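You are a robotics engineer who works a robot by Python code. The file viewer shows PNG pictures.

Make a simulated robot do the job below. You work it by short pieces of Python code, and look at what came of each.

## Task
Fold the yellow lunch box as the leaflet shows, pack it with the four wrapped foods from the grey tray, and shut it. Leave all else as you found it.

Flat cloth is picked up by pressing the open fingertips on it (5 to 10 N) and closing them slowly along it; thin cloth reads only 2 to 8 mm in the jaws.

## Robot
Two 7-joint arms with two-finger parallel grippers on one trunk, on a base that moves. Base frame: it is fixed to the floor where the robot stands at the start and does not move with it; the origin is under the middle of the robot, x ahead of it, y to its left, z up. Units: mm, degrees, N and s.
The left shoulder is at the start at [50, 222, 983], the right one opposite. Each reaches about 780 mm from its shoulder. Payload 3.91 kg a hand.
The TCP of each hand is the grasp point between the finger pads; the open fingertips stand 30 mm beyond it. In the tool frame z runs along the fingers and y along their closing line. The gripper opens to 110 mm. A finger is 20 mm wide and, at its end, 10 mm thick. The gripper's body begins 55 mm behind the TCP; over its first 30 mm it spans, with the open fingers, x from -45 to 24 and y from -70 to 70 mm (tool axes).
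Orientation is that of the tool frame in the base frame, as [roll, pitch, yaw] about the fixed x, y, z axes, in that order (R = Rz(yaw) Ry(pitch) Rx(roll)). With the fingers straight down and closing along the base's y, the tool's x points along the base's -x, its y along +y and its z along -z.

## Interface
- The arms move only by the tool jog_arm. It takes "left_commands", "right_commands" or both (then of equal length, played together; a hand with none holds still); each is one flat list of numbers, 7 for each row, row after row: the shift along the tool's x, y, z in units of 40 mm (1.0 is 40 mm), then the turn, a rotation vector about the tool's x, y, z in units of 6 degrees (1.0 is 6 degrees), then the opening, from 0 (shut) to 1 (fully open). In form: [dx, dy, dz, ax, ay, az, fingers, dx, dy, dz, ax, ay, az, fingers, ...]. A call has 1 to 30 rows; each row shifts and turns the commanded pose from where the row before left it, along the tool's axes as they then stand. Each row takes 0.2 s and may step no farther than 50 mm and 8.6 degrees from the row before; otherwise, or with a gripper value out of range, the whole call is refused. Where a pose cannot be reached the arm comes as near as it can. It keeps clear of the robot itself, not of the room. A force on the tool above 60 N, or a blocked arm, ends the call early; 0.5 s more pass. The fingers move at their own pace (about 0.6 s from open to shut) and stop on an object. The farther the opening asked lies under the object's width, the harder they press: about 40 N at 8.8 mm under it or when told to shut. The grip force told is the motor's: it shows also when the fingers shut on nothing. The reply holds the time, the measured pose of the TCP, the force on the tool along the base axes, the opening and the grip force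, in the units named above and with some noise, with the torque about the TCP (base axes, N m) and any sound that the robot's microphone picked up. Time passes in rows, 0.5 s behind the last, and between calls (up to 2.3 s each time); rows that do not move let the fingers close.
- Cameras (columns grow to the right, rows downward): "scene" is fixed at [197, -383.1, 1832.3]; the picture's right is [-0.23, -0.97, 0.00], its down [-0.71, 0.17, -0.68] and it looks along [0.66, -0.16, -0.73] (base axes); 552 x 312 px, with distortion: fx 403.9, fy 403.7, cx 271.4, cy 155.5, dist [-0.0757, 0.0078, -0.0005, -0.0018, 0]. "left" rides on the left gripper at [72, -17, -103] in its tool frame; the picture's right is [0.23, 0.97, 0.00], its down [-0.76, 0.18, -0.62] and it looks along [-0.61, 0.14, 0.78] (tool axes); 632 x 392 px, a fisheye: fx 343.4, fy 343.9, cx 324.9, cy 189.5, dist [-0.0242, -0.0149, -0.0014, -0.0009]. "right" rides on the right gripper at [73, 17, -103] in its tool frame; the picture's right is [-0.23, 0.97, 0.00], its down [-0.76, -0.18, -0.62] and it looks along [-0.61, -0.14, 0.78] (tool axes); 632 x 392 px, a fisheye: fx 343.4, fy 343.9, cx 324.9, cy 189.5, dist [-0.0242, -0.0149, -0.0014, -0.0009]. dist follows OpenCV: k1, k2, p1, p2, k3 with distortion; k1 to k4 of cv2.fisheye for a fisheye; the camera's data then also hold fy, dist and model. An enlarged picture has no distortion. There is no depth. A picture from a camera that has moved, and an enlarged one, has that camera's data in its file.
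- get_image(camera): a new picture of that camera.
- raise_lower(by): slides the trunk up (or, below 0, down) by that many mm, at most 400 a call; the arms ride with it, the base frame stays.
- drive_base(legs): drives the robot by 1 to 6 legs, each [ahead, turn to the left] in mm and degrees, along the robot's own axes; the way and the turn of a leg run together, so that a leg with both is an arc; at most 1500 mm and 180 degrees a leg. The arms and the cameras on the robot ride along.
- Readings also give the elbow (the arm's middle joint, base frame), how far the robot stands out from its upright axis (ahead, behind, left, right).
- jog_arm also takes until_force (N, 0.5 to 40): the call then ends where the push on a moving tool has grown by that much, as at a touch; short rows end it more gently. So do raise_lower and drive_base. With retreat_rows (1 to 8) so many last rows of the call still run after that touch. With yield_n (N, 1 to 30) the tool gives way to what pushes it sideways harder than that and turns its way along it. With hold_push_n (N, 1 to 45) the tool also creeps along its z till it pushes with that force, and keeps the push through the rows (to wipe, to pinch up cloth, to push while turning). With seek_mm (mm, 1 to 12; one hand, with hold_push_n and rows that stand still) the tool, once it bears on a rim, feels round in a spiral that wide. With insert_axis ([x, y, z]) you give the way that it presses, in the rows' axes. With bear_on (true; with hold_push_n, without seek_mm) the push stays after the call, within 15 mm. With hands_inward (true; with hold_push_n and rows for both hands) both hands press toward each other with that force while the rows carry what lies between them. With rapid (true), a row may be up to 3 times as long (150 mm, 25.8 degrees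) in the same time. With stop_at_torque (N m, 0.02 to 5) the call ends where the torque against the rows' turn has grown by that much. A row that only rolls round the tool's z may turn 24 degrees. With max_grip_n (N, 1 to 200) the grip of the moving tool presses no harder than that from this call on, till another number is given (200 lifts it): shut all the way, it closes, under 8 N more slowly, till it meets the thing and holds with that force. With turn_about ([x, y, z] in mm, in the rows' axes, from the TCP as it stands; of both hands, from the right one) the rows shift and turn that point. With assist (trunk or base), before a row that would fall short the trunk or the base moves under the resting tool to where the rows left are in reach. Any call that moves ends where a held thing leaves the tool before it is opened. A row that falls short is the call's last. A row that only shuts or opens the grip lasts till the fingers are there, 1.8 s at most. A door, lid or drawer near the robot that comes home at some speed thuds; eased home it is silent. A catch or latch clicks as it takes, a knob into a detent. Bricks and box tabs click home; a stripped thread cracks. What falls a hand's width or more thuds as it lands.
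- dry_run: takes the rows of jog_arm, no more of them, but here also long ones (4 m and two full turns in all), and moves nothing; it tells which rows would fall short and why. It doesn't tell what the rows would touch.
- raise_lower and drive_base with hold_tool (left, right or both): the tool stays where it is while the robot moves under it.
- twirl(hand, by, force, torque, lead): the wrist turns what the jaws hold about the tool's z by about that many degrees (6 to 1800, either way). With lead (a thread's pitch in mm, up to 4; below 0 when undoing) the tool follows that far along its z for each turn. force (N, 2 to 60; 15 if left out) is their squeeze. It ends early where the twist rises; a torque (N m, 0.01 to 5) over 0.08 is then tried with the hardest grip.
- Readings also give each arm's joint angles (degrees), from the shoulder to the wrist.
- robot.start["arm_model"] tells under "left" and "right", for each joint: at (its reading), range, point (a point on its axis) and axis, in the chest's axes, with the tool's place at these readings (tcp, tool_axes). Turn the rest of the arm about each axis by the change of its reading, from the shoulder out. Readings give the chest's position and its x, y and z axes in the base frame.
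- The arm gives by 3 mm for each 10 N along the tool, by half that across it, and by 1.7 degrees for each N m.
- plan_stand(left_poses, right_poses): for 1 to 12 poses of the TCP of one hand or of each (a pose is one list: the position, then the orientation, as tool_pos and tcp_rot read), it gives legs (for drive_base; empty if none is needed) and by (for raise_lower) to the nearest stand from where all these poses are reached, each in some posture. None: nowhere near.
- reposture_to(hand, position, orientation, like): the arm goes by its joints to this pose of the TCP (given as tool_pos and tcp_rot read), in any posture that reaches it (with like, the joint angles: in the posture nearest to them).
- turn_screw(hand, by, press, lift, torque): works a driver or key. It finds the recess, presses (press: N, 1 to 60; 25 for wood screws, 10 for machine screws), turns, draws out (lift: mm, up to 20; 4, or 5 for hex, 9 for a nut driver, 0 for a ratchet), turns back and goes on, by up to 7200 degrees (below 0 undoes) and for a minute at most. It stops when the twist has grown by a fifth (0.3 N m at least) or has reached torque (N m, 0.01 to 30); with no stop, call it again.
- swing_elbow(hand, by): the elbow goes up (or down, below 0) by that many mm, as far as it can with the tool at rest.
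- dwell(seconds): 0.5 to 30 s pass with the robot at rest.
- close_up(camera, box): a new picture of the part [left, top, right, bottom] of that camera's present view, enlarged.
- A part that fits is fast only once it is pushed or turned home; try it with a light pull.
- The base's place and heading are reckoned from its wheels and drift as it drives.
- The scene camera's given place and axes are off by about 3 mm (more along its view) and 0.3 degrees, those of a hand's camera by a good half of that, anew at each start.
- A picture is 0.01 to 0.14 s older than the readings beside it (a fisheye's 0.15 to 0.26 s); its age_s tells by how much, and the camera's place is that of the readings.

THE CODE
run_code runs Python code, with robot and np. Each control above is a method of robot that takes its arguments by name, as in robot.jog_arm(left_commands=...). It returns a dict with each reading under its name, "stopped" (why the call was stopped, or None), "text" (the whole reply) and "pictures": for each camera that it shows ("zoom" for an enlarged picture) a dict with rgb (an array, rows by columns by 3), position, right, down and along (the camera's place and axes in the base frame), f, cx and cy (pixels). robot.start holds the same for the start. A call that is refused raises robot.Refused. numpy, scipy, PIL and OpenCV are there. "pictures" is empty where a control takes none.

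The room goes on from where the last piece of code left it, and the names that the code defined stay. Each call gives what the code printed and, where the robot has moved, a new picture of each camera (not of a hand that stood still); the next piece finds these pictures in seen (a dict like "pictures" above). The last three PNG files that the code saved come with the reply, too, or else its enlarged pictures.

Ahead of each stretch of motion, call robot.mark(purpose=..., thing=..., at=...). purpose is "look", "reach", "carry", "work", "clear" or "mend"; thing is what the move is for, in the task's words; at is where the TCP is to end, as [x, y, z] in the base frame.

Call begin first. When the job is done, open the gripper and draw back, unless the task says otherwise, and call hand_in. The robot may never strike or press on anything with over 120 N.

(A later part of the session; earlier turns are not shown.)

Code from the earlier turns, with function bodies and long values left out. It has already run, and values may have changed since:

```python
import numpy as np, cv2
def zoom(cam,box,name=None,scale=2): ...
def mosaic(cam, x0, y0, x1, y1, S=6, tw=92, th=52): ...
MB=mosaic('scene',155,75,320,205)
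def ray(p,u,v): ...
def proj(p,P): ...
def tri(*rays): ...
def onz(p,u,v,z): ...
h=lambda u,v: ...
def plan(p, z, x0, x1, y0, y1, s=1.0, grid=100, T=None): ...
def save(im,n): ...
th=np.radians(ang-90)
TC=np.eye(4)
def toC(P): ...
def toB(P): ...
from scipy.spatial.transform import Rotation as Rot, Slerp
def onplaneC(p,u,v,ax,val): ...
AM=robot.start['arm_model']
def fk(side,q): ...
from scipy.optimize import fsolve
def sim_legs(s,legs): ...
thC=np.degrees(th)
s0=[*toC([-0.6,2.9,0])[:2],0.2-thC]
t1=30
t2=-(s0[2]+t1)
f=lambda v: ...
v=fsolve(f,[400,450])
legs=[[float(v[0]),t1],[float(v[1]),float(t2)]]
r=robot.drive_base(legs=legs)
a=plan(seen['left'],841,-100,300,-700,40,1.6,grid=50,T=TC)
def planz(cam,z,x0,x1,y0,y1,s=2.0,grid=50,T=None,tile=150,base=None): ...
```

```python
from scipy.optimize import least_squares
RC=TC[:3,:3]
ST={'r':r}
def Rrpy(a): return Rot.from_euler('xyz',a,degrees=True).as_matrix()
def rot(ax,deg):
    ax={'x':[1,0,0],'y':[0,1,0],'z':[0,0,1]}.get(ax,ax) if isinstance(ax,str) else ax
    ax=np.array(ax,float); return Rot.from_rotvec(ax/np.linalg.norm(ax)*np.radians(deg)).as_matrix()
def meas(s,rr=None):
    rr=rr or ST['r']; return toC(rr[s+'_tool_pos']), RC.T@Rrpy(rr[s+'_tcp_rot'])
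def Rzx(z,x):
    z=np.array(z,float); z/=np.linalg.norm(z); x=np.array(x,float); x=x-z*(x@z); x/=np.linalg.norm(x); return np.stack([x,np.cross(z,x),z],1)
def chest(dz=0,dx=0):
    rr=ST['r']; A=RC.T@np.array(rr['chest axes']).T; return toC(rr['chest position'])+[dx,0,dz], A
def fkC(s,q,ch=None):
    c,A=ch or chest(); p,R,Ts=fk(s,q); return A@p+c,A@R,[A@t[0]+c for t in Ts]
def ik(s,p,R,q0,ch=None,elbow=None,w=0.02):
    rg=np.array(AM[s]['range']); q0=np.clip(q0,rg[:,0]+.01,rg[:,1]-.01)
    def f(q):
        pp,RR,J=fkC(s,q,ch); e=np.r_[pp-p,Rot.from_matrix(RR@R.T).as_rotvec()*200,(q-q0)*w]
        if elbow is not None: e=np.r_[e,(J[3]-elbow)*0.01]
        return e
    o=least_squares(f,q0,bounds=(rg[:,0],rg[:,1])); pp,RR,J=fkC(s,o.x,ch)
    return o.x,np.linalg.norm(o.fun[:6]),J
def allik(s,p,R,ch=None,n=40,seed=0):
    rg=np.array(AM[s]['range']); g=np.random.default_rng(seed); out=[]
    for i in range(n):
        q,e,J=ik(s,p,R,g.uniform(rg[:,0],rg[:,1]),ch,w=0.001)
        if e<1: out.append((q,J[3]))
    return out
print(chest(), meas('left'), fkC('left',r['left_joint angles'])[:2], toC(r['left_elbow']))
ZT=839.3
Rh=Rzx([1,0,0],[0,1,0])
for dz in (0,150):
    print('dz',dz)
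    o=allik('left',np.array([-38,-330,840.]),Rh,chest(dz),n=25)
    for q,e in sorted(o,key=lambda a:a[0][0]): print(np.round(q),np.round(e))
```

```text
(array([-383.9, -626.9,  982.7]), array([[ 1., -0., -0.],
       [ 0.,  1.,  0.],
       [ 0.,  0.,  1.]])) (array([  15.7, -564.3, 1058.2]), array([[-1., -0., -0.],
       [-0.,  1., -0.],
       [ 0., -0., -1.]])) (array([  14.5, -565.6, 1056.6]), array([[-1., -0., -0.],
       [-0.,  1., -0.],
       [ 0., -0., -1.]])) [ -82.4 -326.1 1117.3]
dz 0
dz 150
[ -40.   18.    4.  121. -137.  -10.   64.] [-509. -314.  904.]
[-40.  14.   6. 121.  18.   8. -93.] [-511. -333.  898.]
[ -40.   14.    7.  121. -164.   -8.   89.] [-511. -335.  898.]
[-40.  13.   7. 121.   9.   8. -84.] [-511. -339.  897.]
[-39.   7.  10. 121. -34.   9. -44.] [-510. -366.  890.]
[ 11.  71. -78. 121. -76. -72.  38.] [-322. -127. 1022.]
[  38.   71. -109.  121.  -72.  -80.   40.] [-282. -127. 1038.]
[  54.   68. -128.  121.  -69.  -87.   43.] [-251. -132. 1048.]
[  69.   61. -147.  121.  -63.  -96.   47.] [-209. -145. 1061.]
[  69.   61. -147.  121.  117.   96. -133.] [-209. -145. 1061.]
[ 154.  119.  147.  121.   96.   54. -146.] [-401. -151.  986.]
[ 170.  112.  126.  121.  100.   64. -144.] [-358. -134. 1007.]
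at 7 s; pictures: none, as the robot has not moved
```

```python
# scene camera -> reckoned frame
A_=np.array([[-37.8,-160.1],[-33.5,-403.5],[48.6,-555.1],[195.4,-551.5],[37.3,-4],[184.8,-1]])
B_=np.array([[-34.2,-160.2],[-34.2,-403.7],[45.2,-557.2],[193.2,-557],[44.7,-4.5],[193.3,-3.5]])
ca,cb=A_.mean(0),B_.mean(0); Hh=(A_-ca).T@(B_-cb); a_=np.arctan2(Hh[0,1]-Hh[1,0],Hh[0,0]+Hh[1,1])
RS=rot('z',np.degrees(a_)); tS=np.r_[cb,0]-RS@np.r_[ca,0]
print(np.degrees(a_),tS,(np.c_[A_,np.zeros(6)]@RS.T+tS)[:,:2]-B_)
def fixS(p):
    q=dict(p); q['position']=toB(RS@toC(p['position'])+tS)
    for k in ('right','down','along'): q[k]=RS@p[k]
    return q
poses=[('left','pinch0',[-38,-330,840],Rh)]
for a in (45,90,130):
    Rr=rot('y',a); poses.append(('left','pinch%d'%a,np.array([39.3,-330,840])+Rr@[-77,0,0],Rr@Rh))
poses+=[('right','under',[185,-517,862],Rzx([0,np.cos(.43),-np.sin(.43)],[0,0,1])),
 ('right','cheese',[350,-1095,875],Rzx([0,0,-1],[-1,0,0])),
 ('right','cheeseT',[350,-1095,875],Rzx([.45,-.1,-.9],[-1,0,0])),
 ('right','chick',[260,-1075,885],Rzx([0,0,-1],[-1,0,0])),
 ('right','side',[-50,-830,835],Rzx([1,0,0],[0,0,1])),
 ('left','side',[-50,-450,835],Rzx([1,0,0],[0,0,1])),
 ('left','lid',[120,-450,1000],Rzx([1,0,0],[0,1,0]))]
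for dx in (0,80):
  for dz in (100,170,240):
    print(dx,dz,[(n,len(allik(s,np.array(p,float),R,chest(dz,dx),n=8))) for s,n,p,R in poses])
zs=zoom('scene',[0,100,330,312])
save(np.hstack([plan(fixS(zs),z,-700,100,-900,0,1,T=TC) for z in (0,250)]),'p1.png')
```

```text
-1.0924239589299307 [ 7.5 -0.6  0. ] [[ 0.9  0.2]
 [ 0.5  0.3]
 [ 0.3  0.7]
 [-0.8  1.3]
 [ 0.1 -0.8]
 [-1.  -1.6]]
0 100 [('pinch0', 4), ('pinch45', 0), ('pinch90', 5), ('pinch130', 4), ('under', 4), ('cheese', 0), ('cheeseT', 0), ('chick', 0), ('side', 4), ('side', 5), ('lid', 1)]
0 170 [('pinch0', 3), ('pinch45', 1), ('pinch90', 5), ('pinch130', 4), ('under', 5), ('cheese', 0), ('cheeseT', 0), ('chick', 0), ('side', 5), ('side', 5), ('lid', 1)]
0 240 [('pinch0', 4), ('pinch45', 3), ('pinch90', 6), ('pinch130', 5), ('under', 0), ('cheese', 0), ('cheeseT', 0), ('chick', 0), ('side', 4), ('side', 5), ('lid', 2)]
80 100 [('pinch0', 3), ('pinch45', 0), ('pinch90', 3), ('pinch130', 5), ('under', 3), ('cheese', 0), ('cheeseT', 4), ('chick', 4), ('side', 5), ('side', 5), ('lid', 0)]
80 170 [('pinch0', 3), ('pinch45', 0), ('pinch90', 3), ('pinch130', 4), ('under', 4), ('cheese', 0), ('cheeseT', 4), ('chick', 4), ('side', 5), ('side', 5), ('lid', 1)]
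80 240 [('pinch0', 3), ('pinch45', 2), ('pinch90', 2), ('pinch130', 5), ('under', 4), ('cheese', 0), ('cheeseT', 0), ('chick', 4), ('side', 4), ('side', 4), ('lid', 4)]
at 7 s; pictures: p1.png
```

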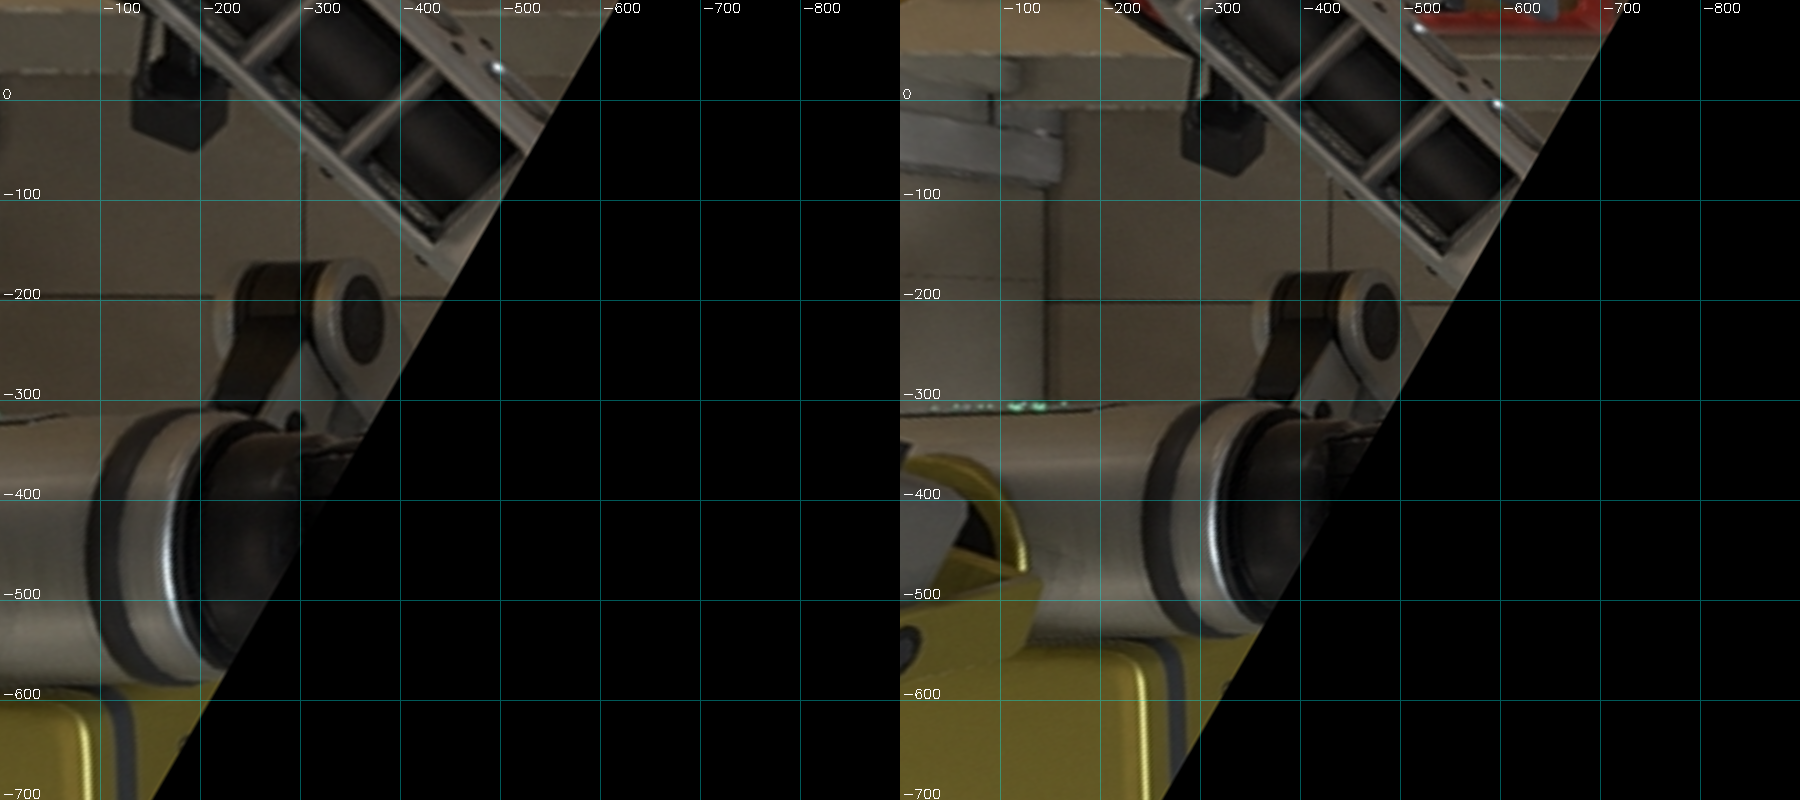

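```python
CMD={s:meas(s) for s in ('left','right')}; OPN={'left':110.,'right':110.}
def show(rr=None,sides=('left','right')):
    rr=rr or ST['r']
    print('t',rr.get('time'),'stopped',rr.get('stopped'))
    for s in sides:
        p,R=meas(s,rr); e=p-CMD[s][0]; er=np.degrees(Rot.from_matrix(R@CMD[s][1].T).as_rotvec())
        print(s[0].upper(),'p',p,'err',e,er,'F',np.array(rr[s+'_force'])@RC,'T',np.round(np.array(rr[s+'_torque'])@RC,2).tolist(),'open',rr[s+'_opening'],rr[s+'_gripper_force'],'\n   q',np.round(rr[s+'_joint angles']).astype(int).tolist(),'elbow',np.round(toC(rr[s+'_elbow'])))
    known=('time','left_','right_','trunk','robot x','stands','chest')
    for l in rr['text'].split('\n'):
        if not l.startswith(known): print('  >',l)
def sync(*ss):
    for s in ss or ('left','right'): CMD[s]=meas(s)
def torows(s,path,start=None):
    p,R=start or CMD[s]; out=[]
    for q,Q,o in path:
        out+=list(R.T@(np.asarray(q,float)-p)/40)+list(np.degrees(Rot.from_matrix(R.T@Q).as_rotvec())/6)+[float(np.clip(o/110,0,1))]
        p,R=np.asarray(q,float),Q
    return [float(x) for x in out]
def dense(keys,n=40,smooth=0):
    """keys: list of (p,R,open); piecewise linear, corners rounded by 'smooth' samples"""
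    P=[];Q=[];O=[]
    for (a,A,oa),(b,B,ob) in zip(keys[:-1],keys[1:]):
        sl=Slerp([0,1],Rot.from_matrix([A,B])); t=np.arange(n)/n
        P+=list(np.outer(1-t,a)+np.outer(t,b)); Q+=list(sl(t).as_quat()); O+=list(oa+(ob-oa)*t)
    P.append(np.array(keys[-1][0],float));Q.append(Rot.from_matrix(keys[-1][1]).as_quat());O.append(keys[-1][2])
    P=np.array(P);Q=np.array(Q);O=np.array(O)
    for i in range(1,len(Q)):
        if Q[i]@Q[i-1]<0: Q[i]*=-1
    if smooth:
        P0,Q0=P.copy(),Q.copy()
        for i in range(len(P)):
            k=min(smooth,i,len(P)-1-i); P[i]=P0[i-k:i+k+1].mean(0); Q[i]=Q0[i-k:i+k+1].mean(0)
    return [(P[i],Rot.from_quat(Q[i]).as_matrix(),O[i]) for i in range(len(P))]
def resample(D,mm=35,deg=7.5,n=None,ease=True):
    c=[0]
    for a,b in zip(D[:-1],D[1:]):
        c.append(c[-1]+max(np.linalg.norm(b[0]-a[0])/mm,np.degrees(Rot.from_matrix(a[1].T@b[1]).magnitude())/deg,abs(b[2]-a[2])/40,1e-6))
    c=np.array(c); N=n or max(1,int(np.ceil(c[-1]+(0.9 if ease and c[-1]>2 else 0))))
    w=np.ones(N)
    if ease and N>=4: w[0]=w[-1]=0.55
    out=[]
    for t in np.cumsum(w)/w.sum()*c[-1]:
        i=min(np.searchsorted(c,t-1e-9),len(c)-1); i=max(i,1); f=float(np.clip((t-c[i-1])/(c[i]-c[i-1]),0,1)); a,b=D[i-1],D[i]
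        out.append((a[0]*(1-f)+b[0]*f,a[1]@Rot.from_rotvec(Rot.from_matrix(a[1].T@b[1]).as_rotvec()*f).as_matrix(),a[2]*(1-f)+b[2]*f))
    return out
def path(s,keys,mm=35,deg=7.5,n=None,smooth=12,ease=True,start=None):
    st=start or (*CMD[s],OPN[s]); ks=[st]
    for k in keys:
        k=list(k)+[None]*(3-len(k)); ks.append((np.array(k[0],float) if k[0] is not None else ks[-1][0],k[1] if k[1] is not None else ks[-1][1],k[2] if k[2] is not None else ks[-1][2]))
    return resample(dense(ks,smooth=smooth),mm,deg,n,ease)
def pad(L,R):
    if L and R:
        n=max(len(L),len(R)); L=L+[L[-1]]*(n-len(L)); R=R+[R[-1]]*(n-len(R))
    return L,R
def dry(L=None,R=None,shift=None):
    L,R=pad(L,R); kw={}
    for s,P in (('left',L),('right',R)):
        if P:
            if len(P)>30:
                idx=np.unique(np.round(np.linspace(0,len(P)-1,30)).astype(int)); P=[P[i] for i in idx]
            kw[s+'_commands']=torows(s,P)
    t=robot.dry_run(**kw)['text']; print('dry:',t); return t
LOG=[]
def go(L=None,R=None,quiet=False,**kw):
    L,R=pad(L,R); n=len(L or R)
    for i in range(0,n,30):
        a={}
        for s,P in (('left',L),('right',R)):
            if P: a[s+'_commands']=torows(s,P[i:i+30])
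        rr=robot.jog_arm(**a,**kw); ST['r']=rr; LOG.append(rr['text'])
        for s,P in (('left',L),('right',R)):
            if P: e=P[i:i+30][-1]; CMD[s]=(np.array(e[0],float),e[1]); OPN[s]=e[2]
        if rr['stopped']: break
    if not quiet: show(sides=[s for s,P in (('left',L),('right',R)) if P] if quiet is None else ('left','right'))
    return rr
def mark(purpose,thing,at): robot.mark(purpose=purpose,thing=thing,at=[float(x) for x in toB(at)])
mark('reach','yellow lunch box',CMD['left'][0]+[0,0,230])
ST['r']=robot.raise_lower(by=230); sync(); show(); print(ST['r']['stands out'],chest()[0])
for dx in (0,80):
    d=np.array([-dx,0,0]); cre=np.array([39.3,-330,840.2])+d
    P=path('left',[([-40,-400,1080],rot('y',60)@Rh,80),(cre+[-150,0,20],rot('y',10)@Rh,40),(cre+[-77,0,0],Rh,30)],n=17)
    P+=[(cre+rot('y',a)@[-77,0,0],rot('y',a)@Rh,0) for a in range(10,131,10)]
    dry(L=P)
```

```text
t 10.0 stopped None
L p [  15.5 -565.8 1286.2] err [0. 0. 0.] [0. 0. 0.] F [-0.6 -0.2  0.6] T [0.04, -0.0, 0.03] open 110.0 0.0 
   q [116, 17, -74, 81, 114, -115, 73] elbow [ -82. -326. 1342.]
R p [ -69.2 -881.7 1310.6] err [0. 0. 0.] [0. 0. 0.] F [-0.3  0.3  0.2] T [0.0, 0.0, -0.02] open 110.0 0.0 
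   q [-8, 131, 45, 105, -40, 104, -138] elbow [ -281. -1059.  1415.]
[445.0, 293.0, 359.0, 511.0] [-383.3 -626.6 1211.1]
dry: left hand would fall short: row 10, 11, 12, 13, 14, 15, 16, 17, 18, 19, 20, 21, 22 (row 10: joint 4 at its end (1 is at the shoulder); short by 34.0 mm and 8.0 degrees; another posture of the arm reaches the last pose; with assist the robot looks for a place from which the rows are in reach)
dry: left hand would fall short: row 9, 10, 11, 12, 13, 14, 15, 16, 17, 18, 19, 20, 21, 22, 23, 24 (row 9: joint 4 at its end (1 is at the shoulder); short by 9.0 mm and 2.0 degrees; another posture of the arm reaches the last pose; with assist the robot looks for a place from which the rows are in reach)
at 10 s; pictures: scene, right, left
```

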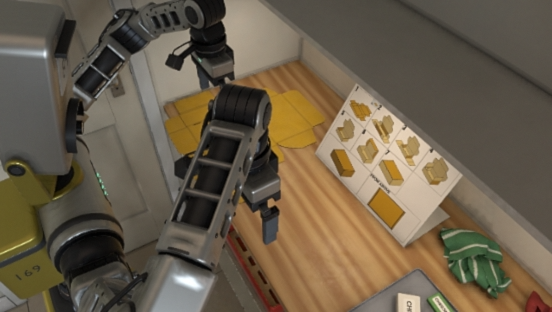

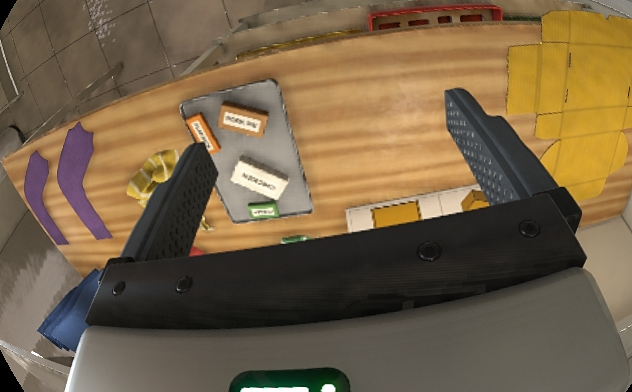

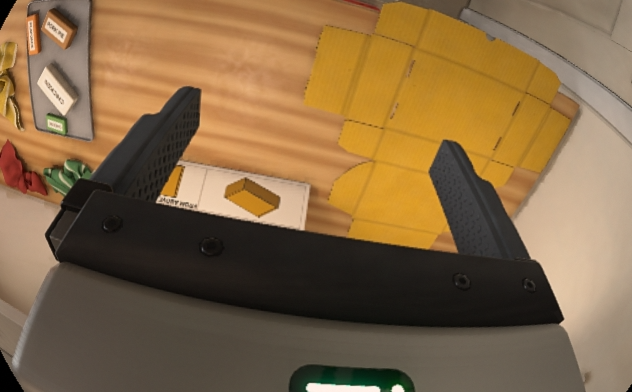

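```python
FZ={}
FZ['r']=zoom('right',[170,70,330,230],'p1.png',2)
FZ['l']=zoom('left',[10,0,120,145],'p2.png',2)
def tcp_w(w,R): return np.array(w,float)+190*R[:,2]
R0=CMD['left'][1]
for dx in (0,40,80):
  for gy in (-330,-250):
    d=np.array([-dx,0,0]); cre=np.array([39.3,gy,840.2])+d
    Ra=rot('y',80)@rot('x',25)@Rh; Rb=rot('y',35)@Rh
    P=path('left',[(tcp_w([-60,-400,1130],Ra)+d,Ra,90),(cre+rot('y',20)@[-125,0,0]+[-20,0,-15],rot('y',28)@Rh,50),(cre+[-125,0,0],Rh,35),(cre+[-77,0,0],Rh,30)],n=19)
    P+=[(cre+rot('y',a)@[-77,0,0],rot('y',a)@Rh,0) for a in range(12,133,12)]
    print(dx,gy); dry(L=P)
```

```text
0 -330
dry: every row is in reach
0 -250
dry: left hand would fall short: row 30 (row 30: the arm is stretched; short by 6.0 mm and 4.0 degrees; the last pose is in reach with the trunk moved by -100.0 mm; with assist the robot looks for a place from which the rows are in reach)
40 -330
dry: left hand would fall short: row 12, 13, 14, 15, 16, 17, 18 (row 12: joint 4 at its end (1 is at the shoulder); short by 28.0 mm and 9.0 degrees; another posture of the arm reaches the last pose; with assist the robot looks for a place from which the rows are in reach)
40 -250
dry: left hand would fall short: row 12, 13, 14, 15 (row 12: joint 4 at its end (1 is at the shoulder); short by 31.0 mm and 8.0 degrees; another posture of the arm reaches the last pose; with assist the robot looks for a place from which the rows are in reach)
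80 -330
dry: left hand would fall short: row 10, 11, 12, 13, 14, 15, 16, 17, 18, 19, 20, 21, 22, 23, 24 (row 10: joint 4 at its end (1 is at the shoulder); short by 23.0 mm and 6.0 degrees; another posture of the arm reaches the last pose; with assist the robot looks for a place from which the rows are in reach)
80 -250
dry: left hand would fall short: row 10, 11, 12, 13, 14, 15, 16, 17, 18, 19, 20, 21, 22, 23, 24 (row 10: joint 4 at its end (1 is at the shoulder); short by 29.0 mm and 6.0 degrees; another posture of the arm reaches the last pose; with assist the robot looks for a place from which the rows are in reach)
at 10 s; pictures: scene, p1.png, p2.png
```

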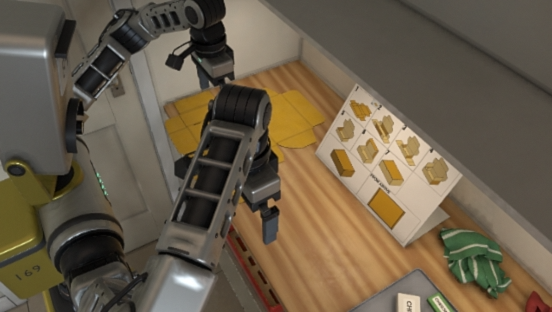

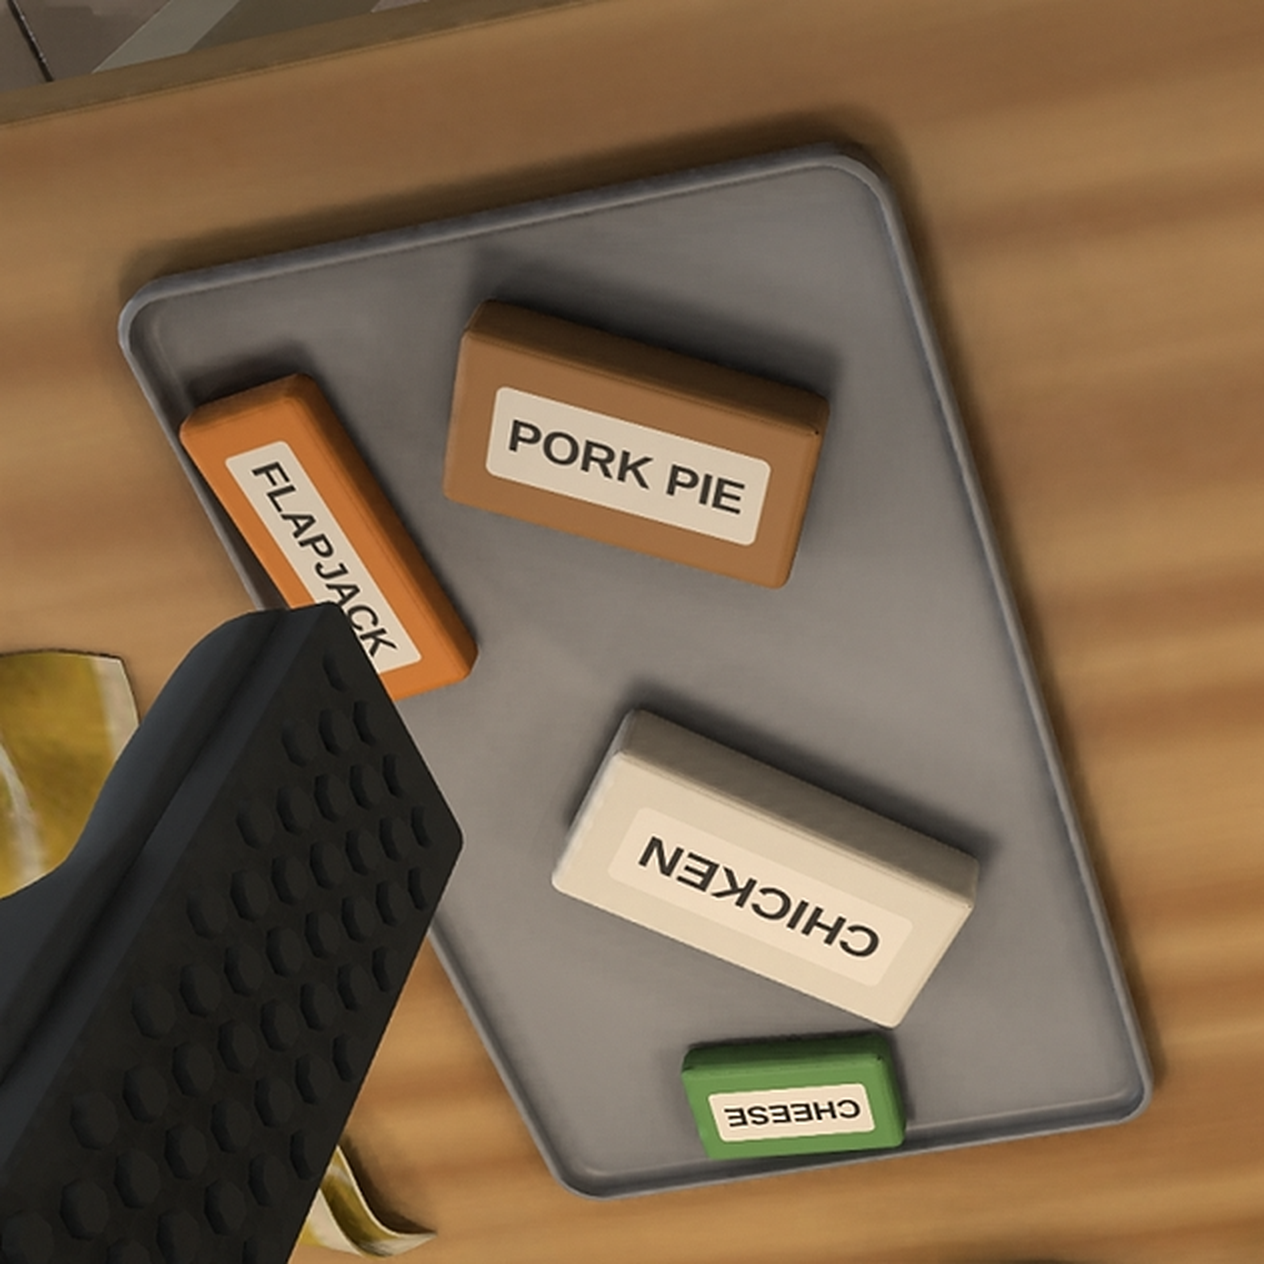

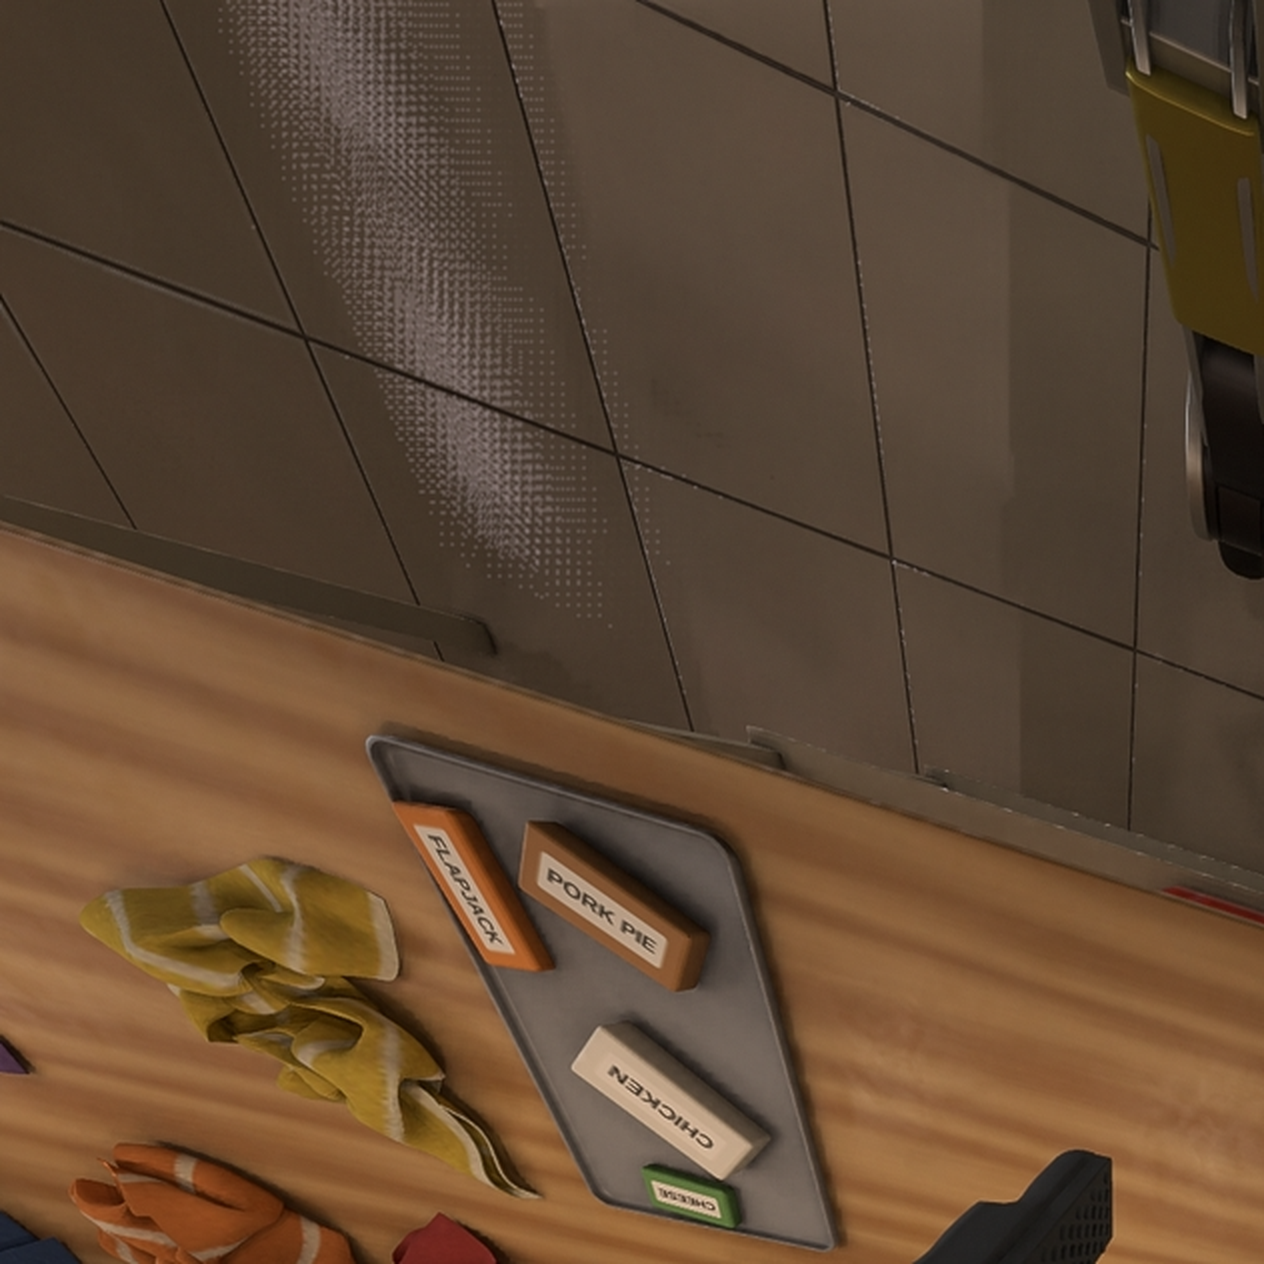

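```python
def segd(p,a,b):
    t=np.clip((p-a)@(b-a)/((b-a)@(b-a)),0,1); return np.linalg.norm(a+t*(b-a)-p)
def worst(P,s='left'):
    c,A=chest(); S=c+A@np.array([50,222.2 if s=='left' else -222.2,0]); wy=-1e9; wd=1e9
    for p,R,o in P:
        W=p-190*R[:,2]; d=np.linalg.norm(W-S); u=(W-S)/d; a=(298**2-289**2+d*d)/(2*d); rr=np.sqrt(max(298**2-a*a,0))
        e1=np.cross(u,[0,0,1.]); e1/=np.linalg.norm(e1); e2=np.cross(u,e1)
        for t in np.radians(np.arange(0,360,5)):
            E=S+u*a+rr*(e1*np.cos(t)+e2*np.sin(t)); wy=max(wy,E[1])
            for x in (-142,-200,-257):
                hp=np.array([x,-40,1019.]); wd=min(wd,segd(hp,S,E),segd(hp,E,W))
    return round(wy),round(wd)
def track(s,P,q=None):
    q=np.array(ST['r'][s+'_joint angles']) if q is None else q
    for i,(p,R,o) in enumerate(P):
        q,e,J=ik(s,p,R,q,w=0.05)
        if i%3==0 or i==len(P)-1: print(i,np.round(q).astype(int).tolist(),round(e,1),np.round(J[3]))
for gy,be in ((-330,0),(-375,0),(-375,-12),(-375,-25)):
    cre=np.array([39.3,gy,840.2]); Rg=rot('z',-be)@Rh; off=np.array([-47,0,0])-30*Rg[:,2]
    Ra=rot('y',80)@rot('x',10)@Rh
    P=path('left',[(tcp_w([-50,-440,1130],Ra),Ra,90),(cre+rot('y',18)@(off-48*Rg[:,2])+[-20,0,-15],rot('y',26)@Rg,50),(cre+off-48*Rg[:,2],Rg,35),(cre+off,Rg,30)],n=19)
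    P+=[(cre+rot('y',a)@off,rot('y',a)@Rg,0) for a in range(12,133,12)]
    print(gy,be,worst(P)); dry(L=P)
track('left',P)
```

```text
-330 0 (-114, 122)
dry: every row is in reach
-375 0 (-127, 121)
dry: every row is in reach
-375 -12 (-151, 123)
dry: every row is in reach
-375 -25 (-170, 144)
dry: left hand would fall short: row 17 (row 17: the arm would meet the robot's body; short by 11.0 mm and 11.0 degrees; another posture of the arm reaches the last pose; with assist the robot looks for a place from which the rows are in reach)
0 [114, 19, -75, 85, 113, -114, 69] 0.0 [ -82. -317. 1334.]
3 [102, 30, -77, 106, 102, -107, 42] 0.0 [ -84. -262. 1272.]
6 [91, 41, -83, 120, 87, -97, 12] 0.0 [-108. -215. 1217.]
9 [79, 52, -98, 132, 57, -83, -11] 0.0 [-152. -175. 1171.]
12 [61, 47, -114, 138, 3, -101, 14] 0.0 [-161. -191. 1101.]
15 [31, 41, -108, 120, -43, -115, 19] 0.0 [-227. -218. 1006.]
18 [31, 39, -105, 102, -54, -110, 32] 0.0 [-224. -228.  999.]
21 [42, 48, -94, 127, -13, -104, 5] 0.0 [-204. -191. 1052.]
24 [54, 44, -77, 117, 36, -107, -21] 0.0 [-157. -206. 1082.]
27 [67, 29, -79, 78, 65, -115, -48] 0.0 [ -93. -271. 1107.]
29 [74, 5, -105, 27, 87, -115, -79] 0.2 [ -54. -388. 1126.]
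at 10 s; pictures: scene
```

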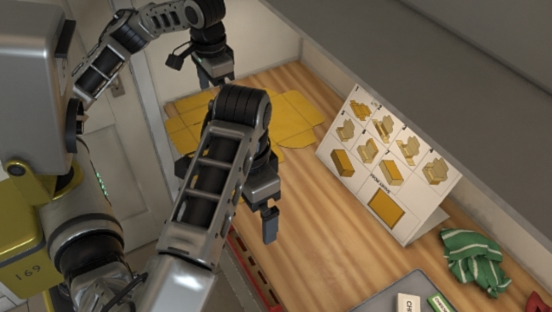

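```python
def T4(R=np.eye(3),t=(0,0,0)):
    T=np.eye(4);T[:3,:3]=R;T[:3,3]=t;return T
def hinge(origin,out,ang):
    # child frame: x along 'out' (radial), z up (inside), folded up by ang
    out=np.array([*out,0.]); R=np.stack([out,np.cross([0,0,1.],out),[0,0,1.]],1)
    return T4(R@rot('y',-ang),[*origin,0])
BX0=dict(x=119.3,y=-281.3,z=840.2,yaw=0,pitch=0,roll=0,F=0,B=0,lid=0,tuck=0,dL=0,dR=0,eFL=0,eFR=0,eBL=0,eBR=0,sL=0,sR=0,rL=0,rR=0)
def rect(r,w,w2=None): w2=w2 or w; return [(0,-w),(r,-w2),(r,w2),(0,w)]
def boxT(b): return T4(rot('z',b['yaw'])@rot('y',b['pitch'])@rot('x',b['roll']),[b['x'],b['y'],b['z']])
LIDL=155.5; BWH=72.5; LW=113
def panels(b):
    T=boxT(b); o={}
    o['base']=(T,[(-80,-124.2),(80,-124.2),(80,124.2),(-80,124.2)])
    TF=T@hinge((-80,0),(-1,0),b['F']); o['F']=(TF,rect(73.3,121.5))
    TB=T@hinge((80,0),(1,0),b['B']); o['B']=(TB,rect(BWH,121.5))
    ear=[(0,3),(71,3),(75,7),(75,56),(50,68.3),(0,71.5)]
    for n,TT,sg in (('eFL',TF,-1),('eFR',TF,1),('eBL',TB,1),('eBR',TB,-1)):
        o[n]=(TT@hinge((0,121*sg),(0,sg),b[n]),[(s,-sg*r_) for s,r_ in ear])
    TL=TB@hinge((BWH,0),(1,0),b['lid']); o['lid']=(TL,rect(LIDL,LW))
    o['tuck']=(TL@hinge((LIDL,0),(1,0),b['tuck']),[(0,-108.5),(48,-108.5),(62,-102.5),(68,-88.5),(68,88.5),(62,102.5),(48,108.5),(0,108.5)])
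    du=[(0,1),(10,3.5),(25,13),(45,35),(64.5,68),(64.5,126),(0,149.5)]
    for n,sg in (('dL',1),('dR',-1)): o[n]=(TL@hinge((0,LW*sg),(0,sg),b[n]),[(s,-sg*r_) for s,r_ in du])
    for n,sg in (('L',1),('R',-1)):
        TS=T@hinge((0,124.2*sg),(0,sg),b['s'+n]); o['s'+n]=(TS,rect(73.5,81))
        T1=TS@hinge((73.5,0),(1,0),b['r'+n]/2); o['t'+n]=(T1,rect(6.5,77))
        o['i'+n]=(T1@hinge((6.5,0),(1,0),b['r'+n]/2),rect(71.5,77,74))
    return o
def pp(T,xy): xy=np.atleast_2d(np.array(xy,float)); return np.c_[xy,np.zeros(len(xy))]@T[:3,:3].T+T[:3,3]
def overlay(p,b,scale=1,only=None,col=(255,0,255)):
    im=cv2.resize(p['rgb'],None,fx=scale,fy=scale,interpolation=cv2.INTER_CUBIC) if scale!=1 else p['rgb'].copy()
    for n,(T,poly) in panels(b).items():
        if only and n not in only: continue
        V=pp(T,poly)
        for a,c in zip(V,np.roll(V,-1,0)):
            uv=proj(p,toB(np.linspace(a,c,12)))
            if np.abs(uv).max()<5000: cv2.polylines(im,[np.round(((uv+.5)*scale-.5)*16).astype(np.int32)],False,col,1,cv2.LINE_AA,4)
    return im
def boxpts(x0,x1,y0,y1,z0,z1,st=5):
    g=[np.linspace(a,c,max(2,int(abs(c-a)/st)+1)) for a,c in ((x0,x1),(y0,y1),(z0,z1))]
    G=np.stack(np.meshgrid(*g,indexing='ij'),-1); m=np.zeros(G.shape[:3],bool); m[[0,-1]]=1; m[:,[0,-1]]=1; m[:,:,[0,-1]]=1; return G[m]
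def hand(s,p,R,o):
    sg=-17 if s=='left' else 17; h_=o/2
    d={'f+':np.vstack([boxpts(-10,10,h_,h_+10,0,30,3),boxpts(-10,10,h_,h_+15,-55,0,4)]),'f-':np.vstack([boxpts(-10,10,-h_-10,-h_,0,30,3),boxpts(-10,10,-h_-15,-h_,-55,0,4)]),
       'body':boxpts(-45,24,-70,70,-115,-55,6),'cam':boxpts(52,96,sg-22,sg+22,-140,-95,6),'wrist':boxpts(-40,40,-40,40,-230,-115,10)}
    return {k:v@R.T+p for k,v in d.items()}
def pdist(P,T,poly):
    L=(P-T[:3,3])@T[:3,:3]; V=np.array(poly,float); W=np.roll(V,-1,0); d2=np.full(len(P),1e18); cr=[]
    for a,c in zip(V,W):
        e=c-a; t=np.clip((L[:,:2]-a)@e/(e@e),0,1); d2=np.minimum(d2,((a+t[:,None]*e-L[:,:2])**2).sum(1)); cr.append(e[0]*(L[:,1]-a[1])-e[1]*(L[:,0]-a[0]))
    cr=np.array(cr); ins=(cr>=0).all(0)|(cr<=0).all(0); return np.sqrt(np.where(ins,0,d2)+L[:,2]**2)
def envd(P):
    tab=np.where(P[:,0]>0,P[:,2]-ZT,np.hypot(P[:,0],np.maximum(P[:,2]-ZT,0)))
    lf=np.where((P[:,1]<-480)&(P[:,1]>-925)&(P[:,2]<1110),(360+(P[:,2]-839)*0.5-P[:,0])*0.9,999)
    return {'table':tab.min(),'wall':(-P[:,1]).min(),'leaflet':lf.min()}
def clear(s,pose,b,lim=12,other=None):
    H=hand(s,*pose); out=[]
    PN=panels(b) if b else {}
    for k,P in H.items():
        for n,(T,poly) in PN.items():
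            d=pdist(P,T,poly).min()
            if d<lim: out.append(f'{k}/{n}:{d:.0f}')
        for n,d in envd(P).items():
            if d<lim: out.append(f'{k}/{n}:{d:.0f}')
    if other:
        from scipy.spatial import cKDTree
        O=np.vstack(list(hand('left' if s=='right' else 'right',*other).values())); t=cKDTree(O)
        d=min(t.query(P)[0].min() for P in H.values())
        if d<40: out.append(f'hands:{d:.0f}')
    return out
def check(s,P,b,lim=12,other=None):
    for i,ps in enumerate(P):
        o=clear(s,ps,b[i] if isinstance(b,list) else b,lim,other[i] if isinstance(other,list) else other)
        if o: print(i,np.round(ps[0]),' '.join(o))
BX=dict(BX0)
zz=fixS(MB); save(overlay(zz,BX,1.5),'p1.png')
zz=zoom('left',[300,0,590,260]); save(overlay(zz,BX,2),'p2.png')
gy=-340; cre=np.array([39.3,gy,840.2]); Ra=rot('y',80)@rot('x',10)@Rh
PA=path('left',[(tcp_w([-50,-440,1130],Ra),Ra,90),(cre+rot('y',18)@[-125,0,0]+[-20,0,-15],rot('y',26)@Rh,50),(cre+[-125,0,0],Rh,35)],mm=45,deg=8)
print(len(PA)); check('left',PA,BX,25); dry(L=PA)
```

```text
23
dry: every row is in reach
at 10 s; pictures: scene, p1.png, p2.png
```

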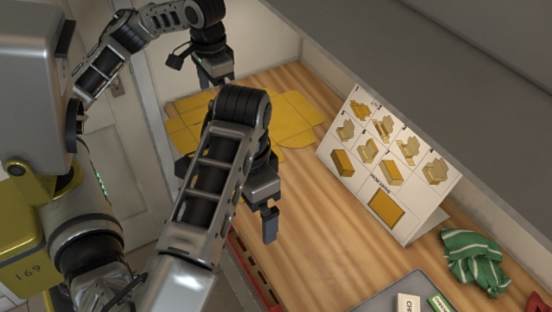

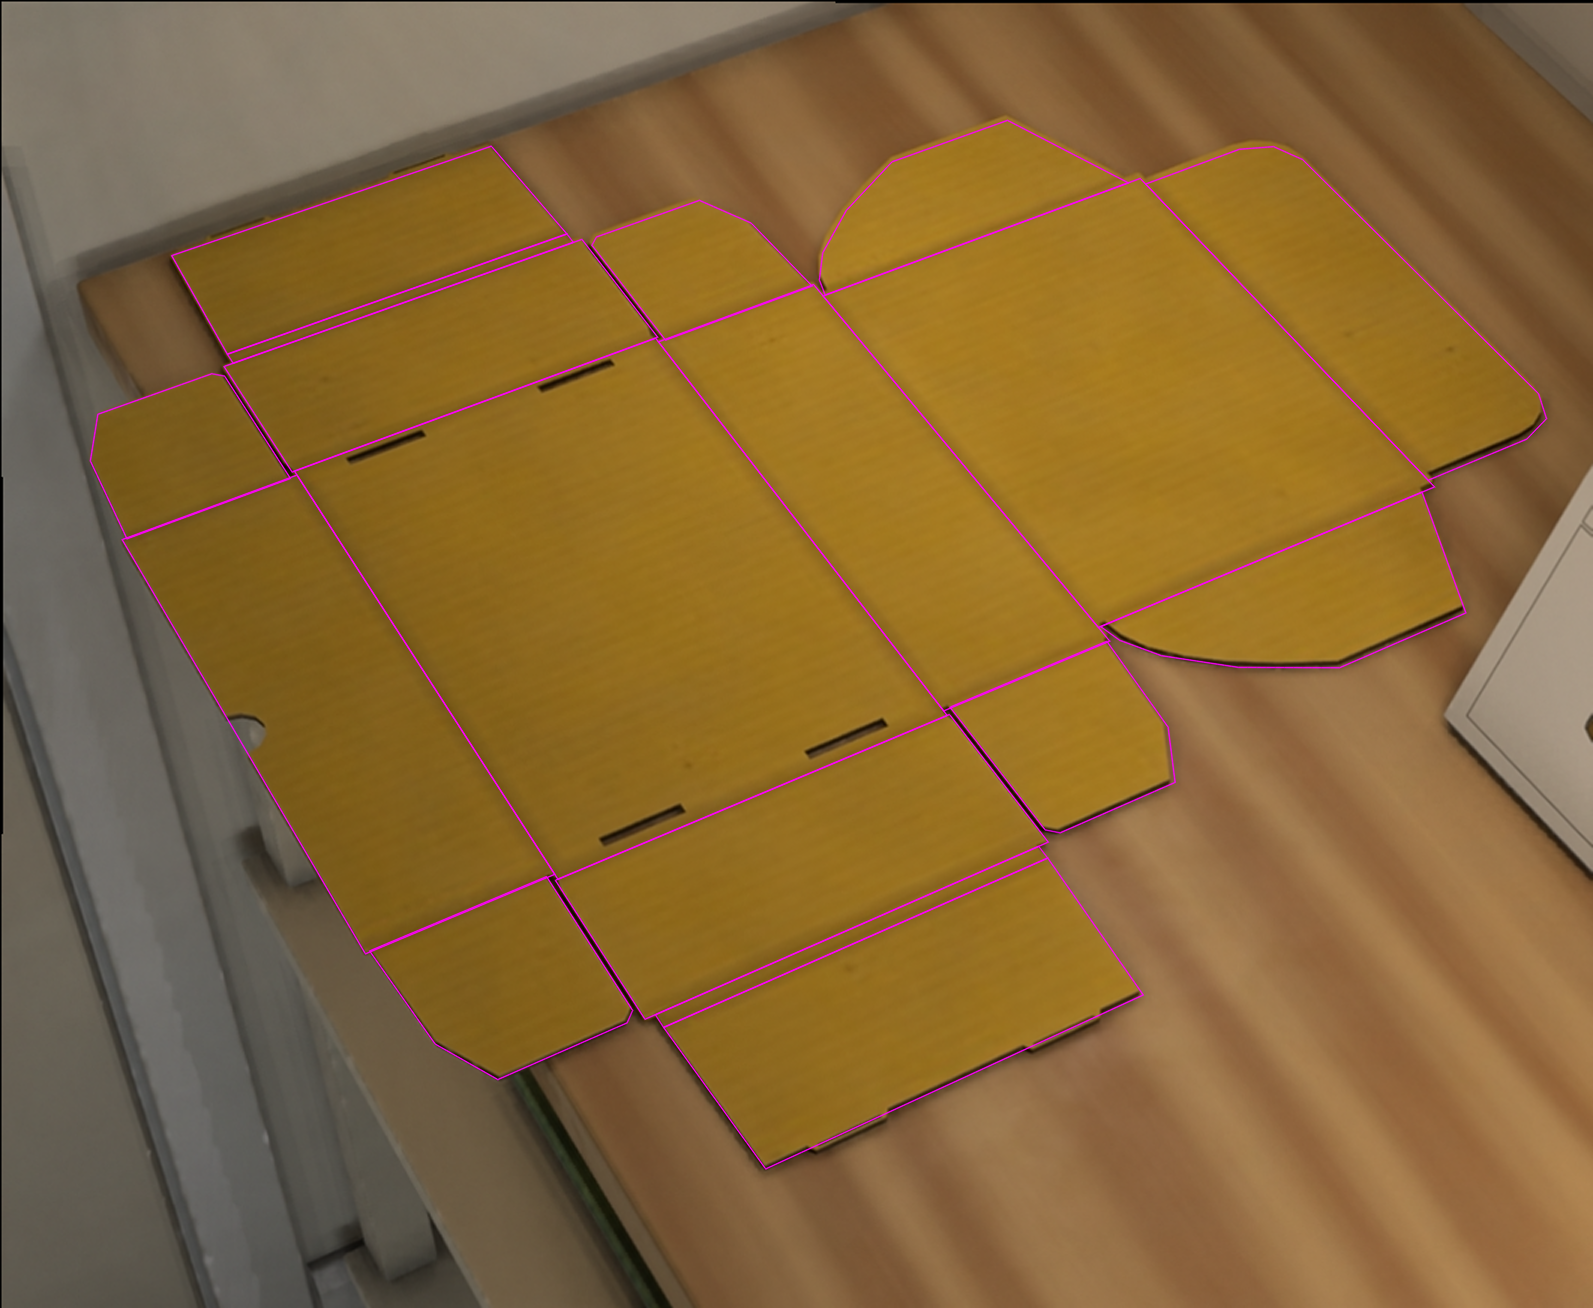

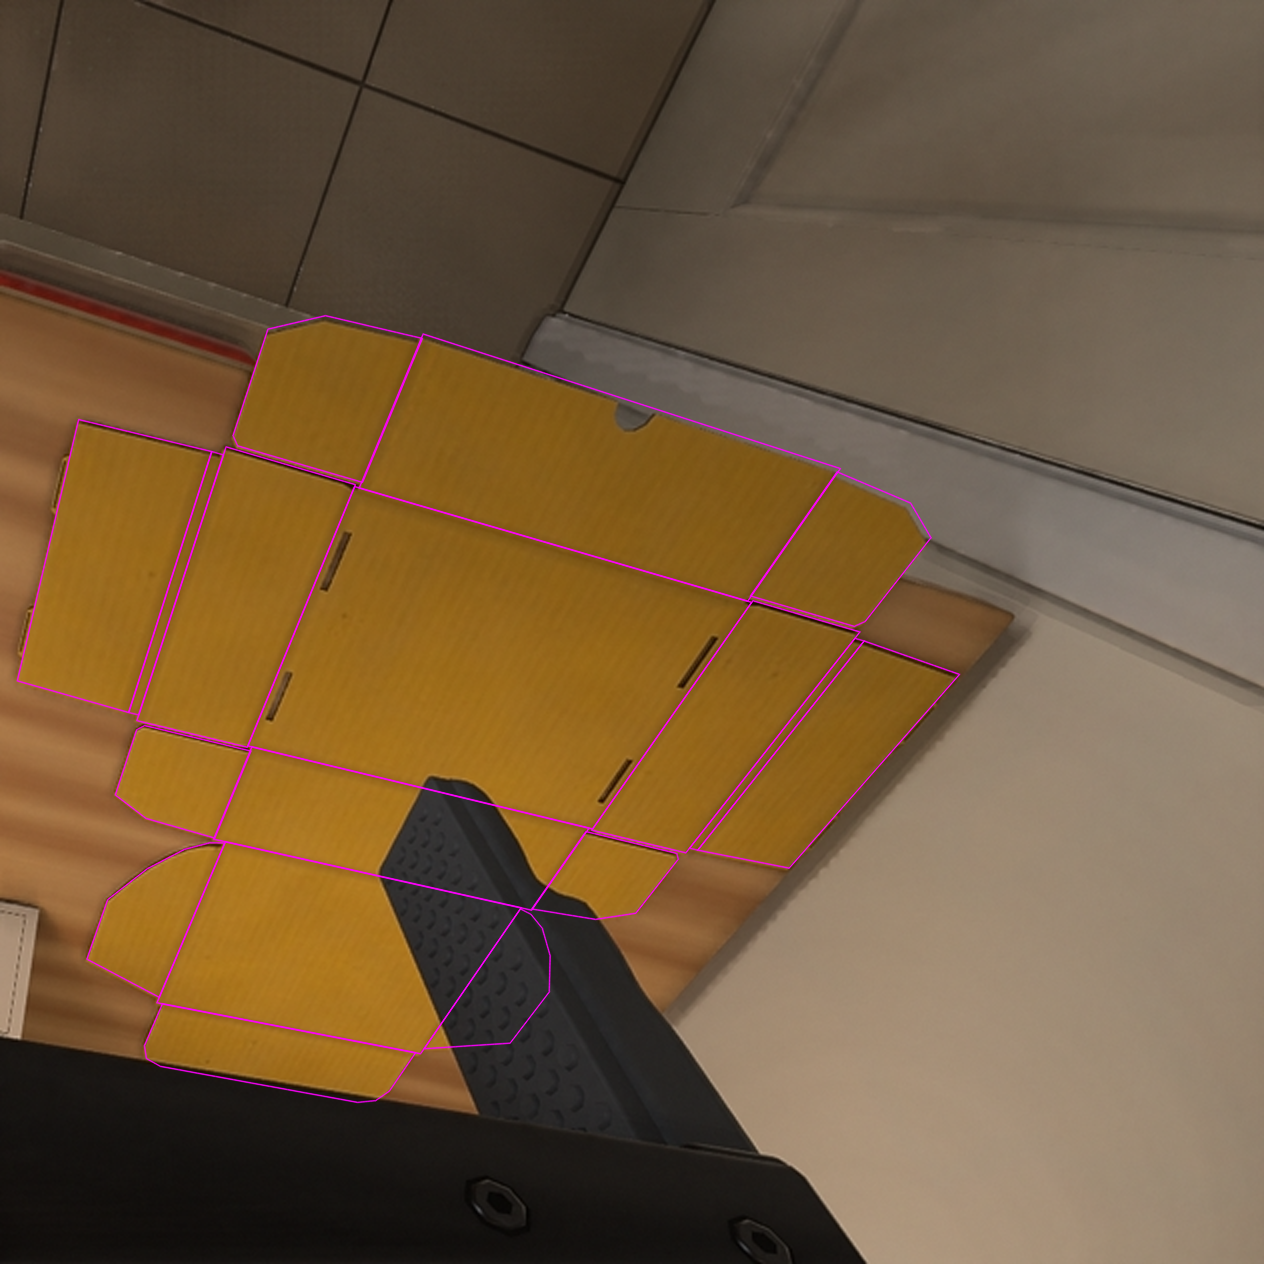

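```python
mark('reach','front wall of the yellow lunch box',cre+[-77,0,0])
go(L=PA)
zz=zoom('left',[60,60,560,340]); save(overlay(zz,BX,2),'p2.png')
```

```text
t 15.0 stopped None
L p [ -85.  -337.   840.1] err [ 0.7  3.  -0.1] [-0.1 -0.1 -0. ] F [ 0.5 -1.3  0.5] T [-0.01, -0.02, 0.02] open 34.9 0.0 
   q [33, 58, -120, 106, -75, -94, 48] elbow [-260. -156. 1064.]
R p [ -69.3 -881.7 1311.1] err [-0.1  0.   0.5] [0. 0. 0.] F [ 0.6 -0.3  0.6] T [-0.01, -0.02, 0.02] open 110.0 0.1 
   q [-8, 131, 45, 105, -40, 104, -138] elbow [ -279. -1059.  1416.]
  > left joints allow a turn about the tool's z of: [220.0, -120.0]
at 15 s; pictures: scene, left, p2.png
```

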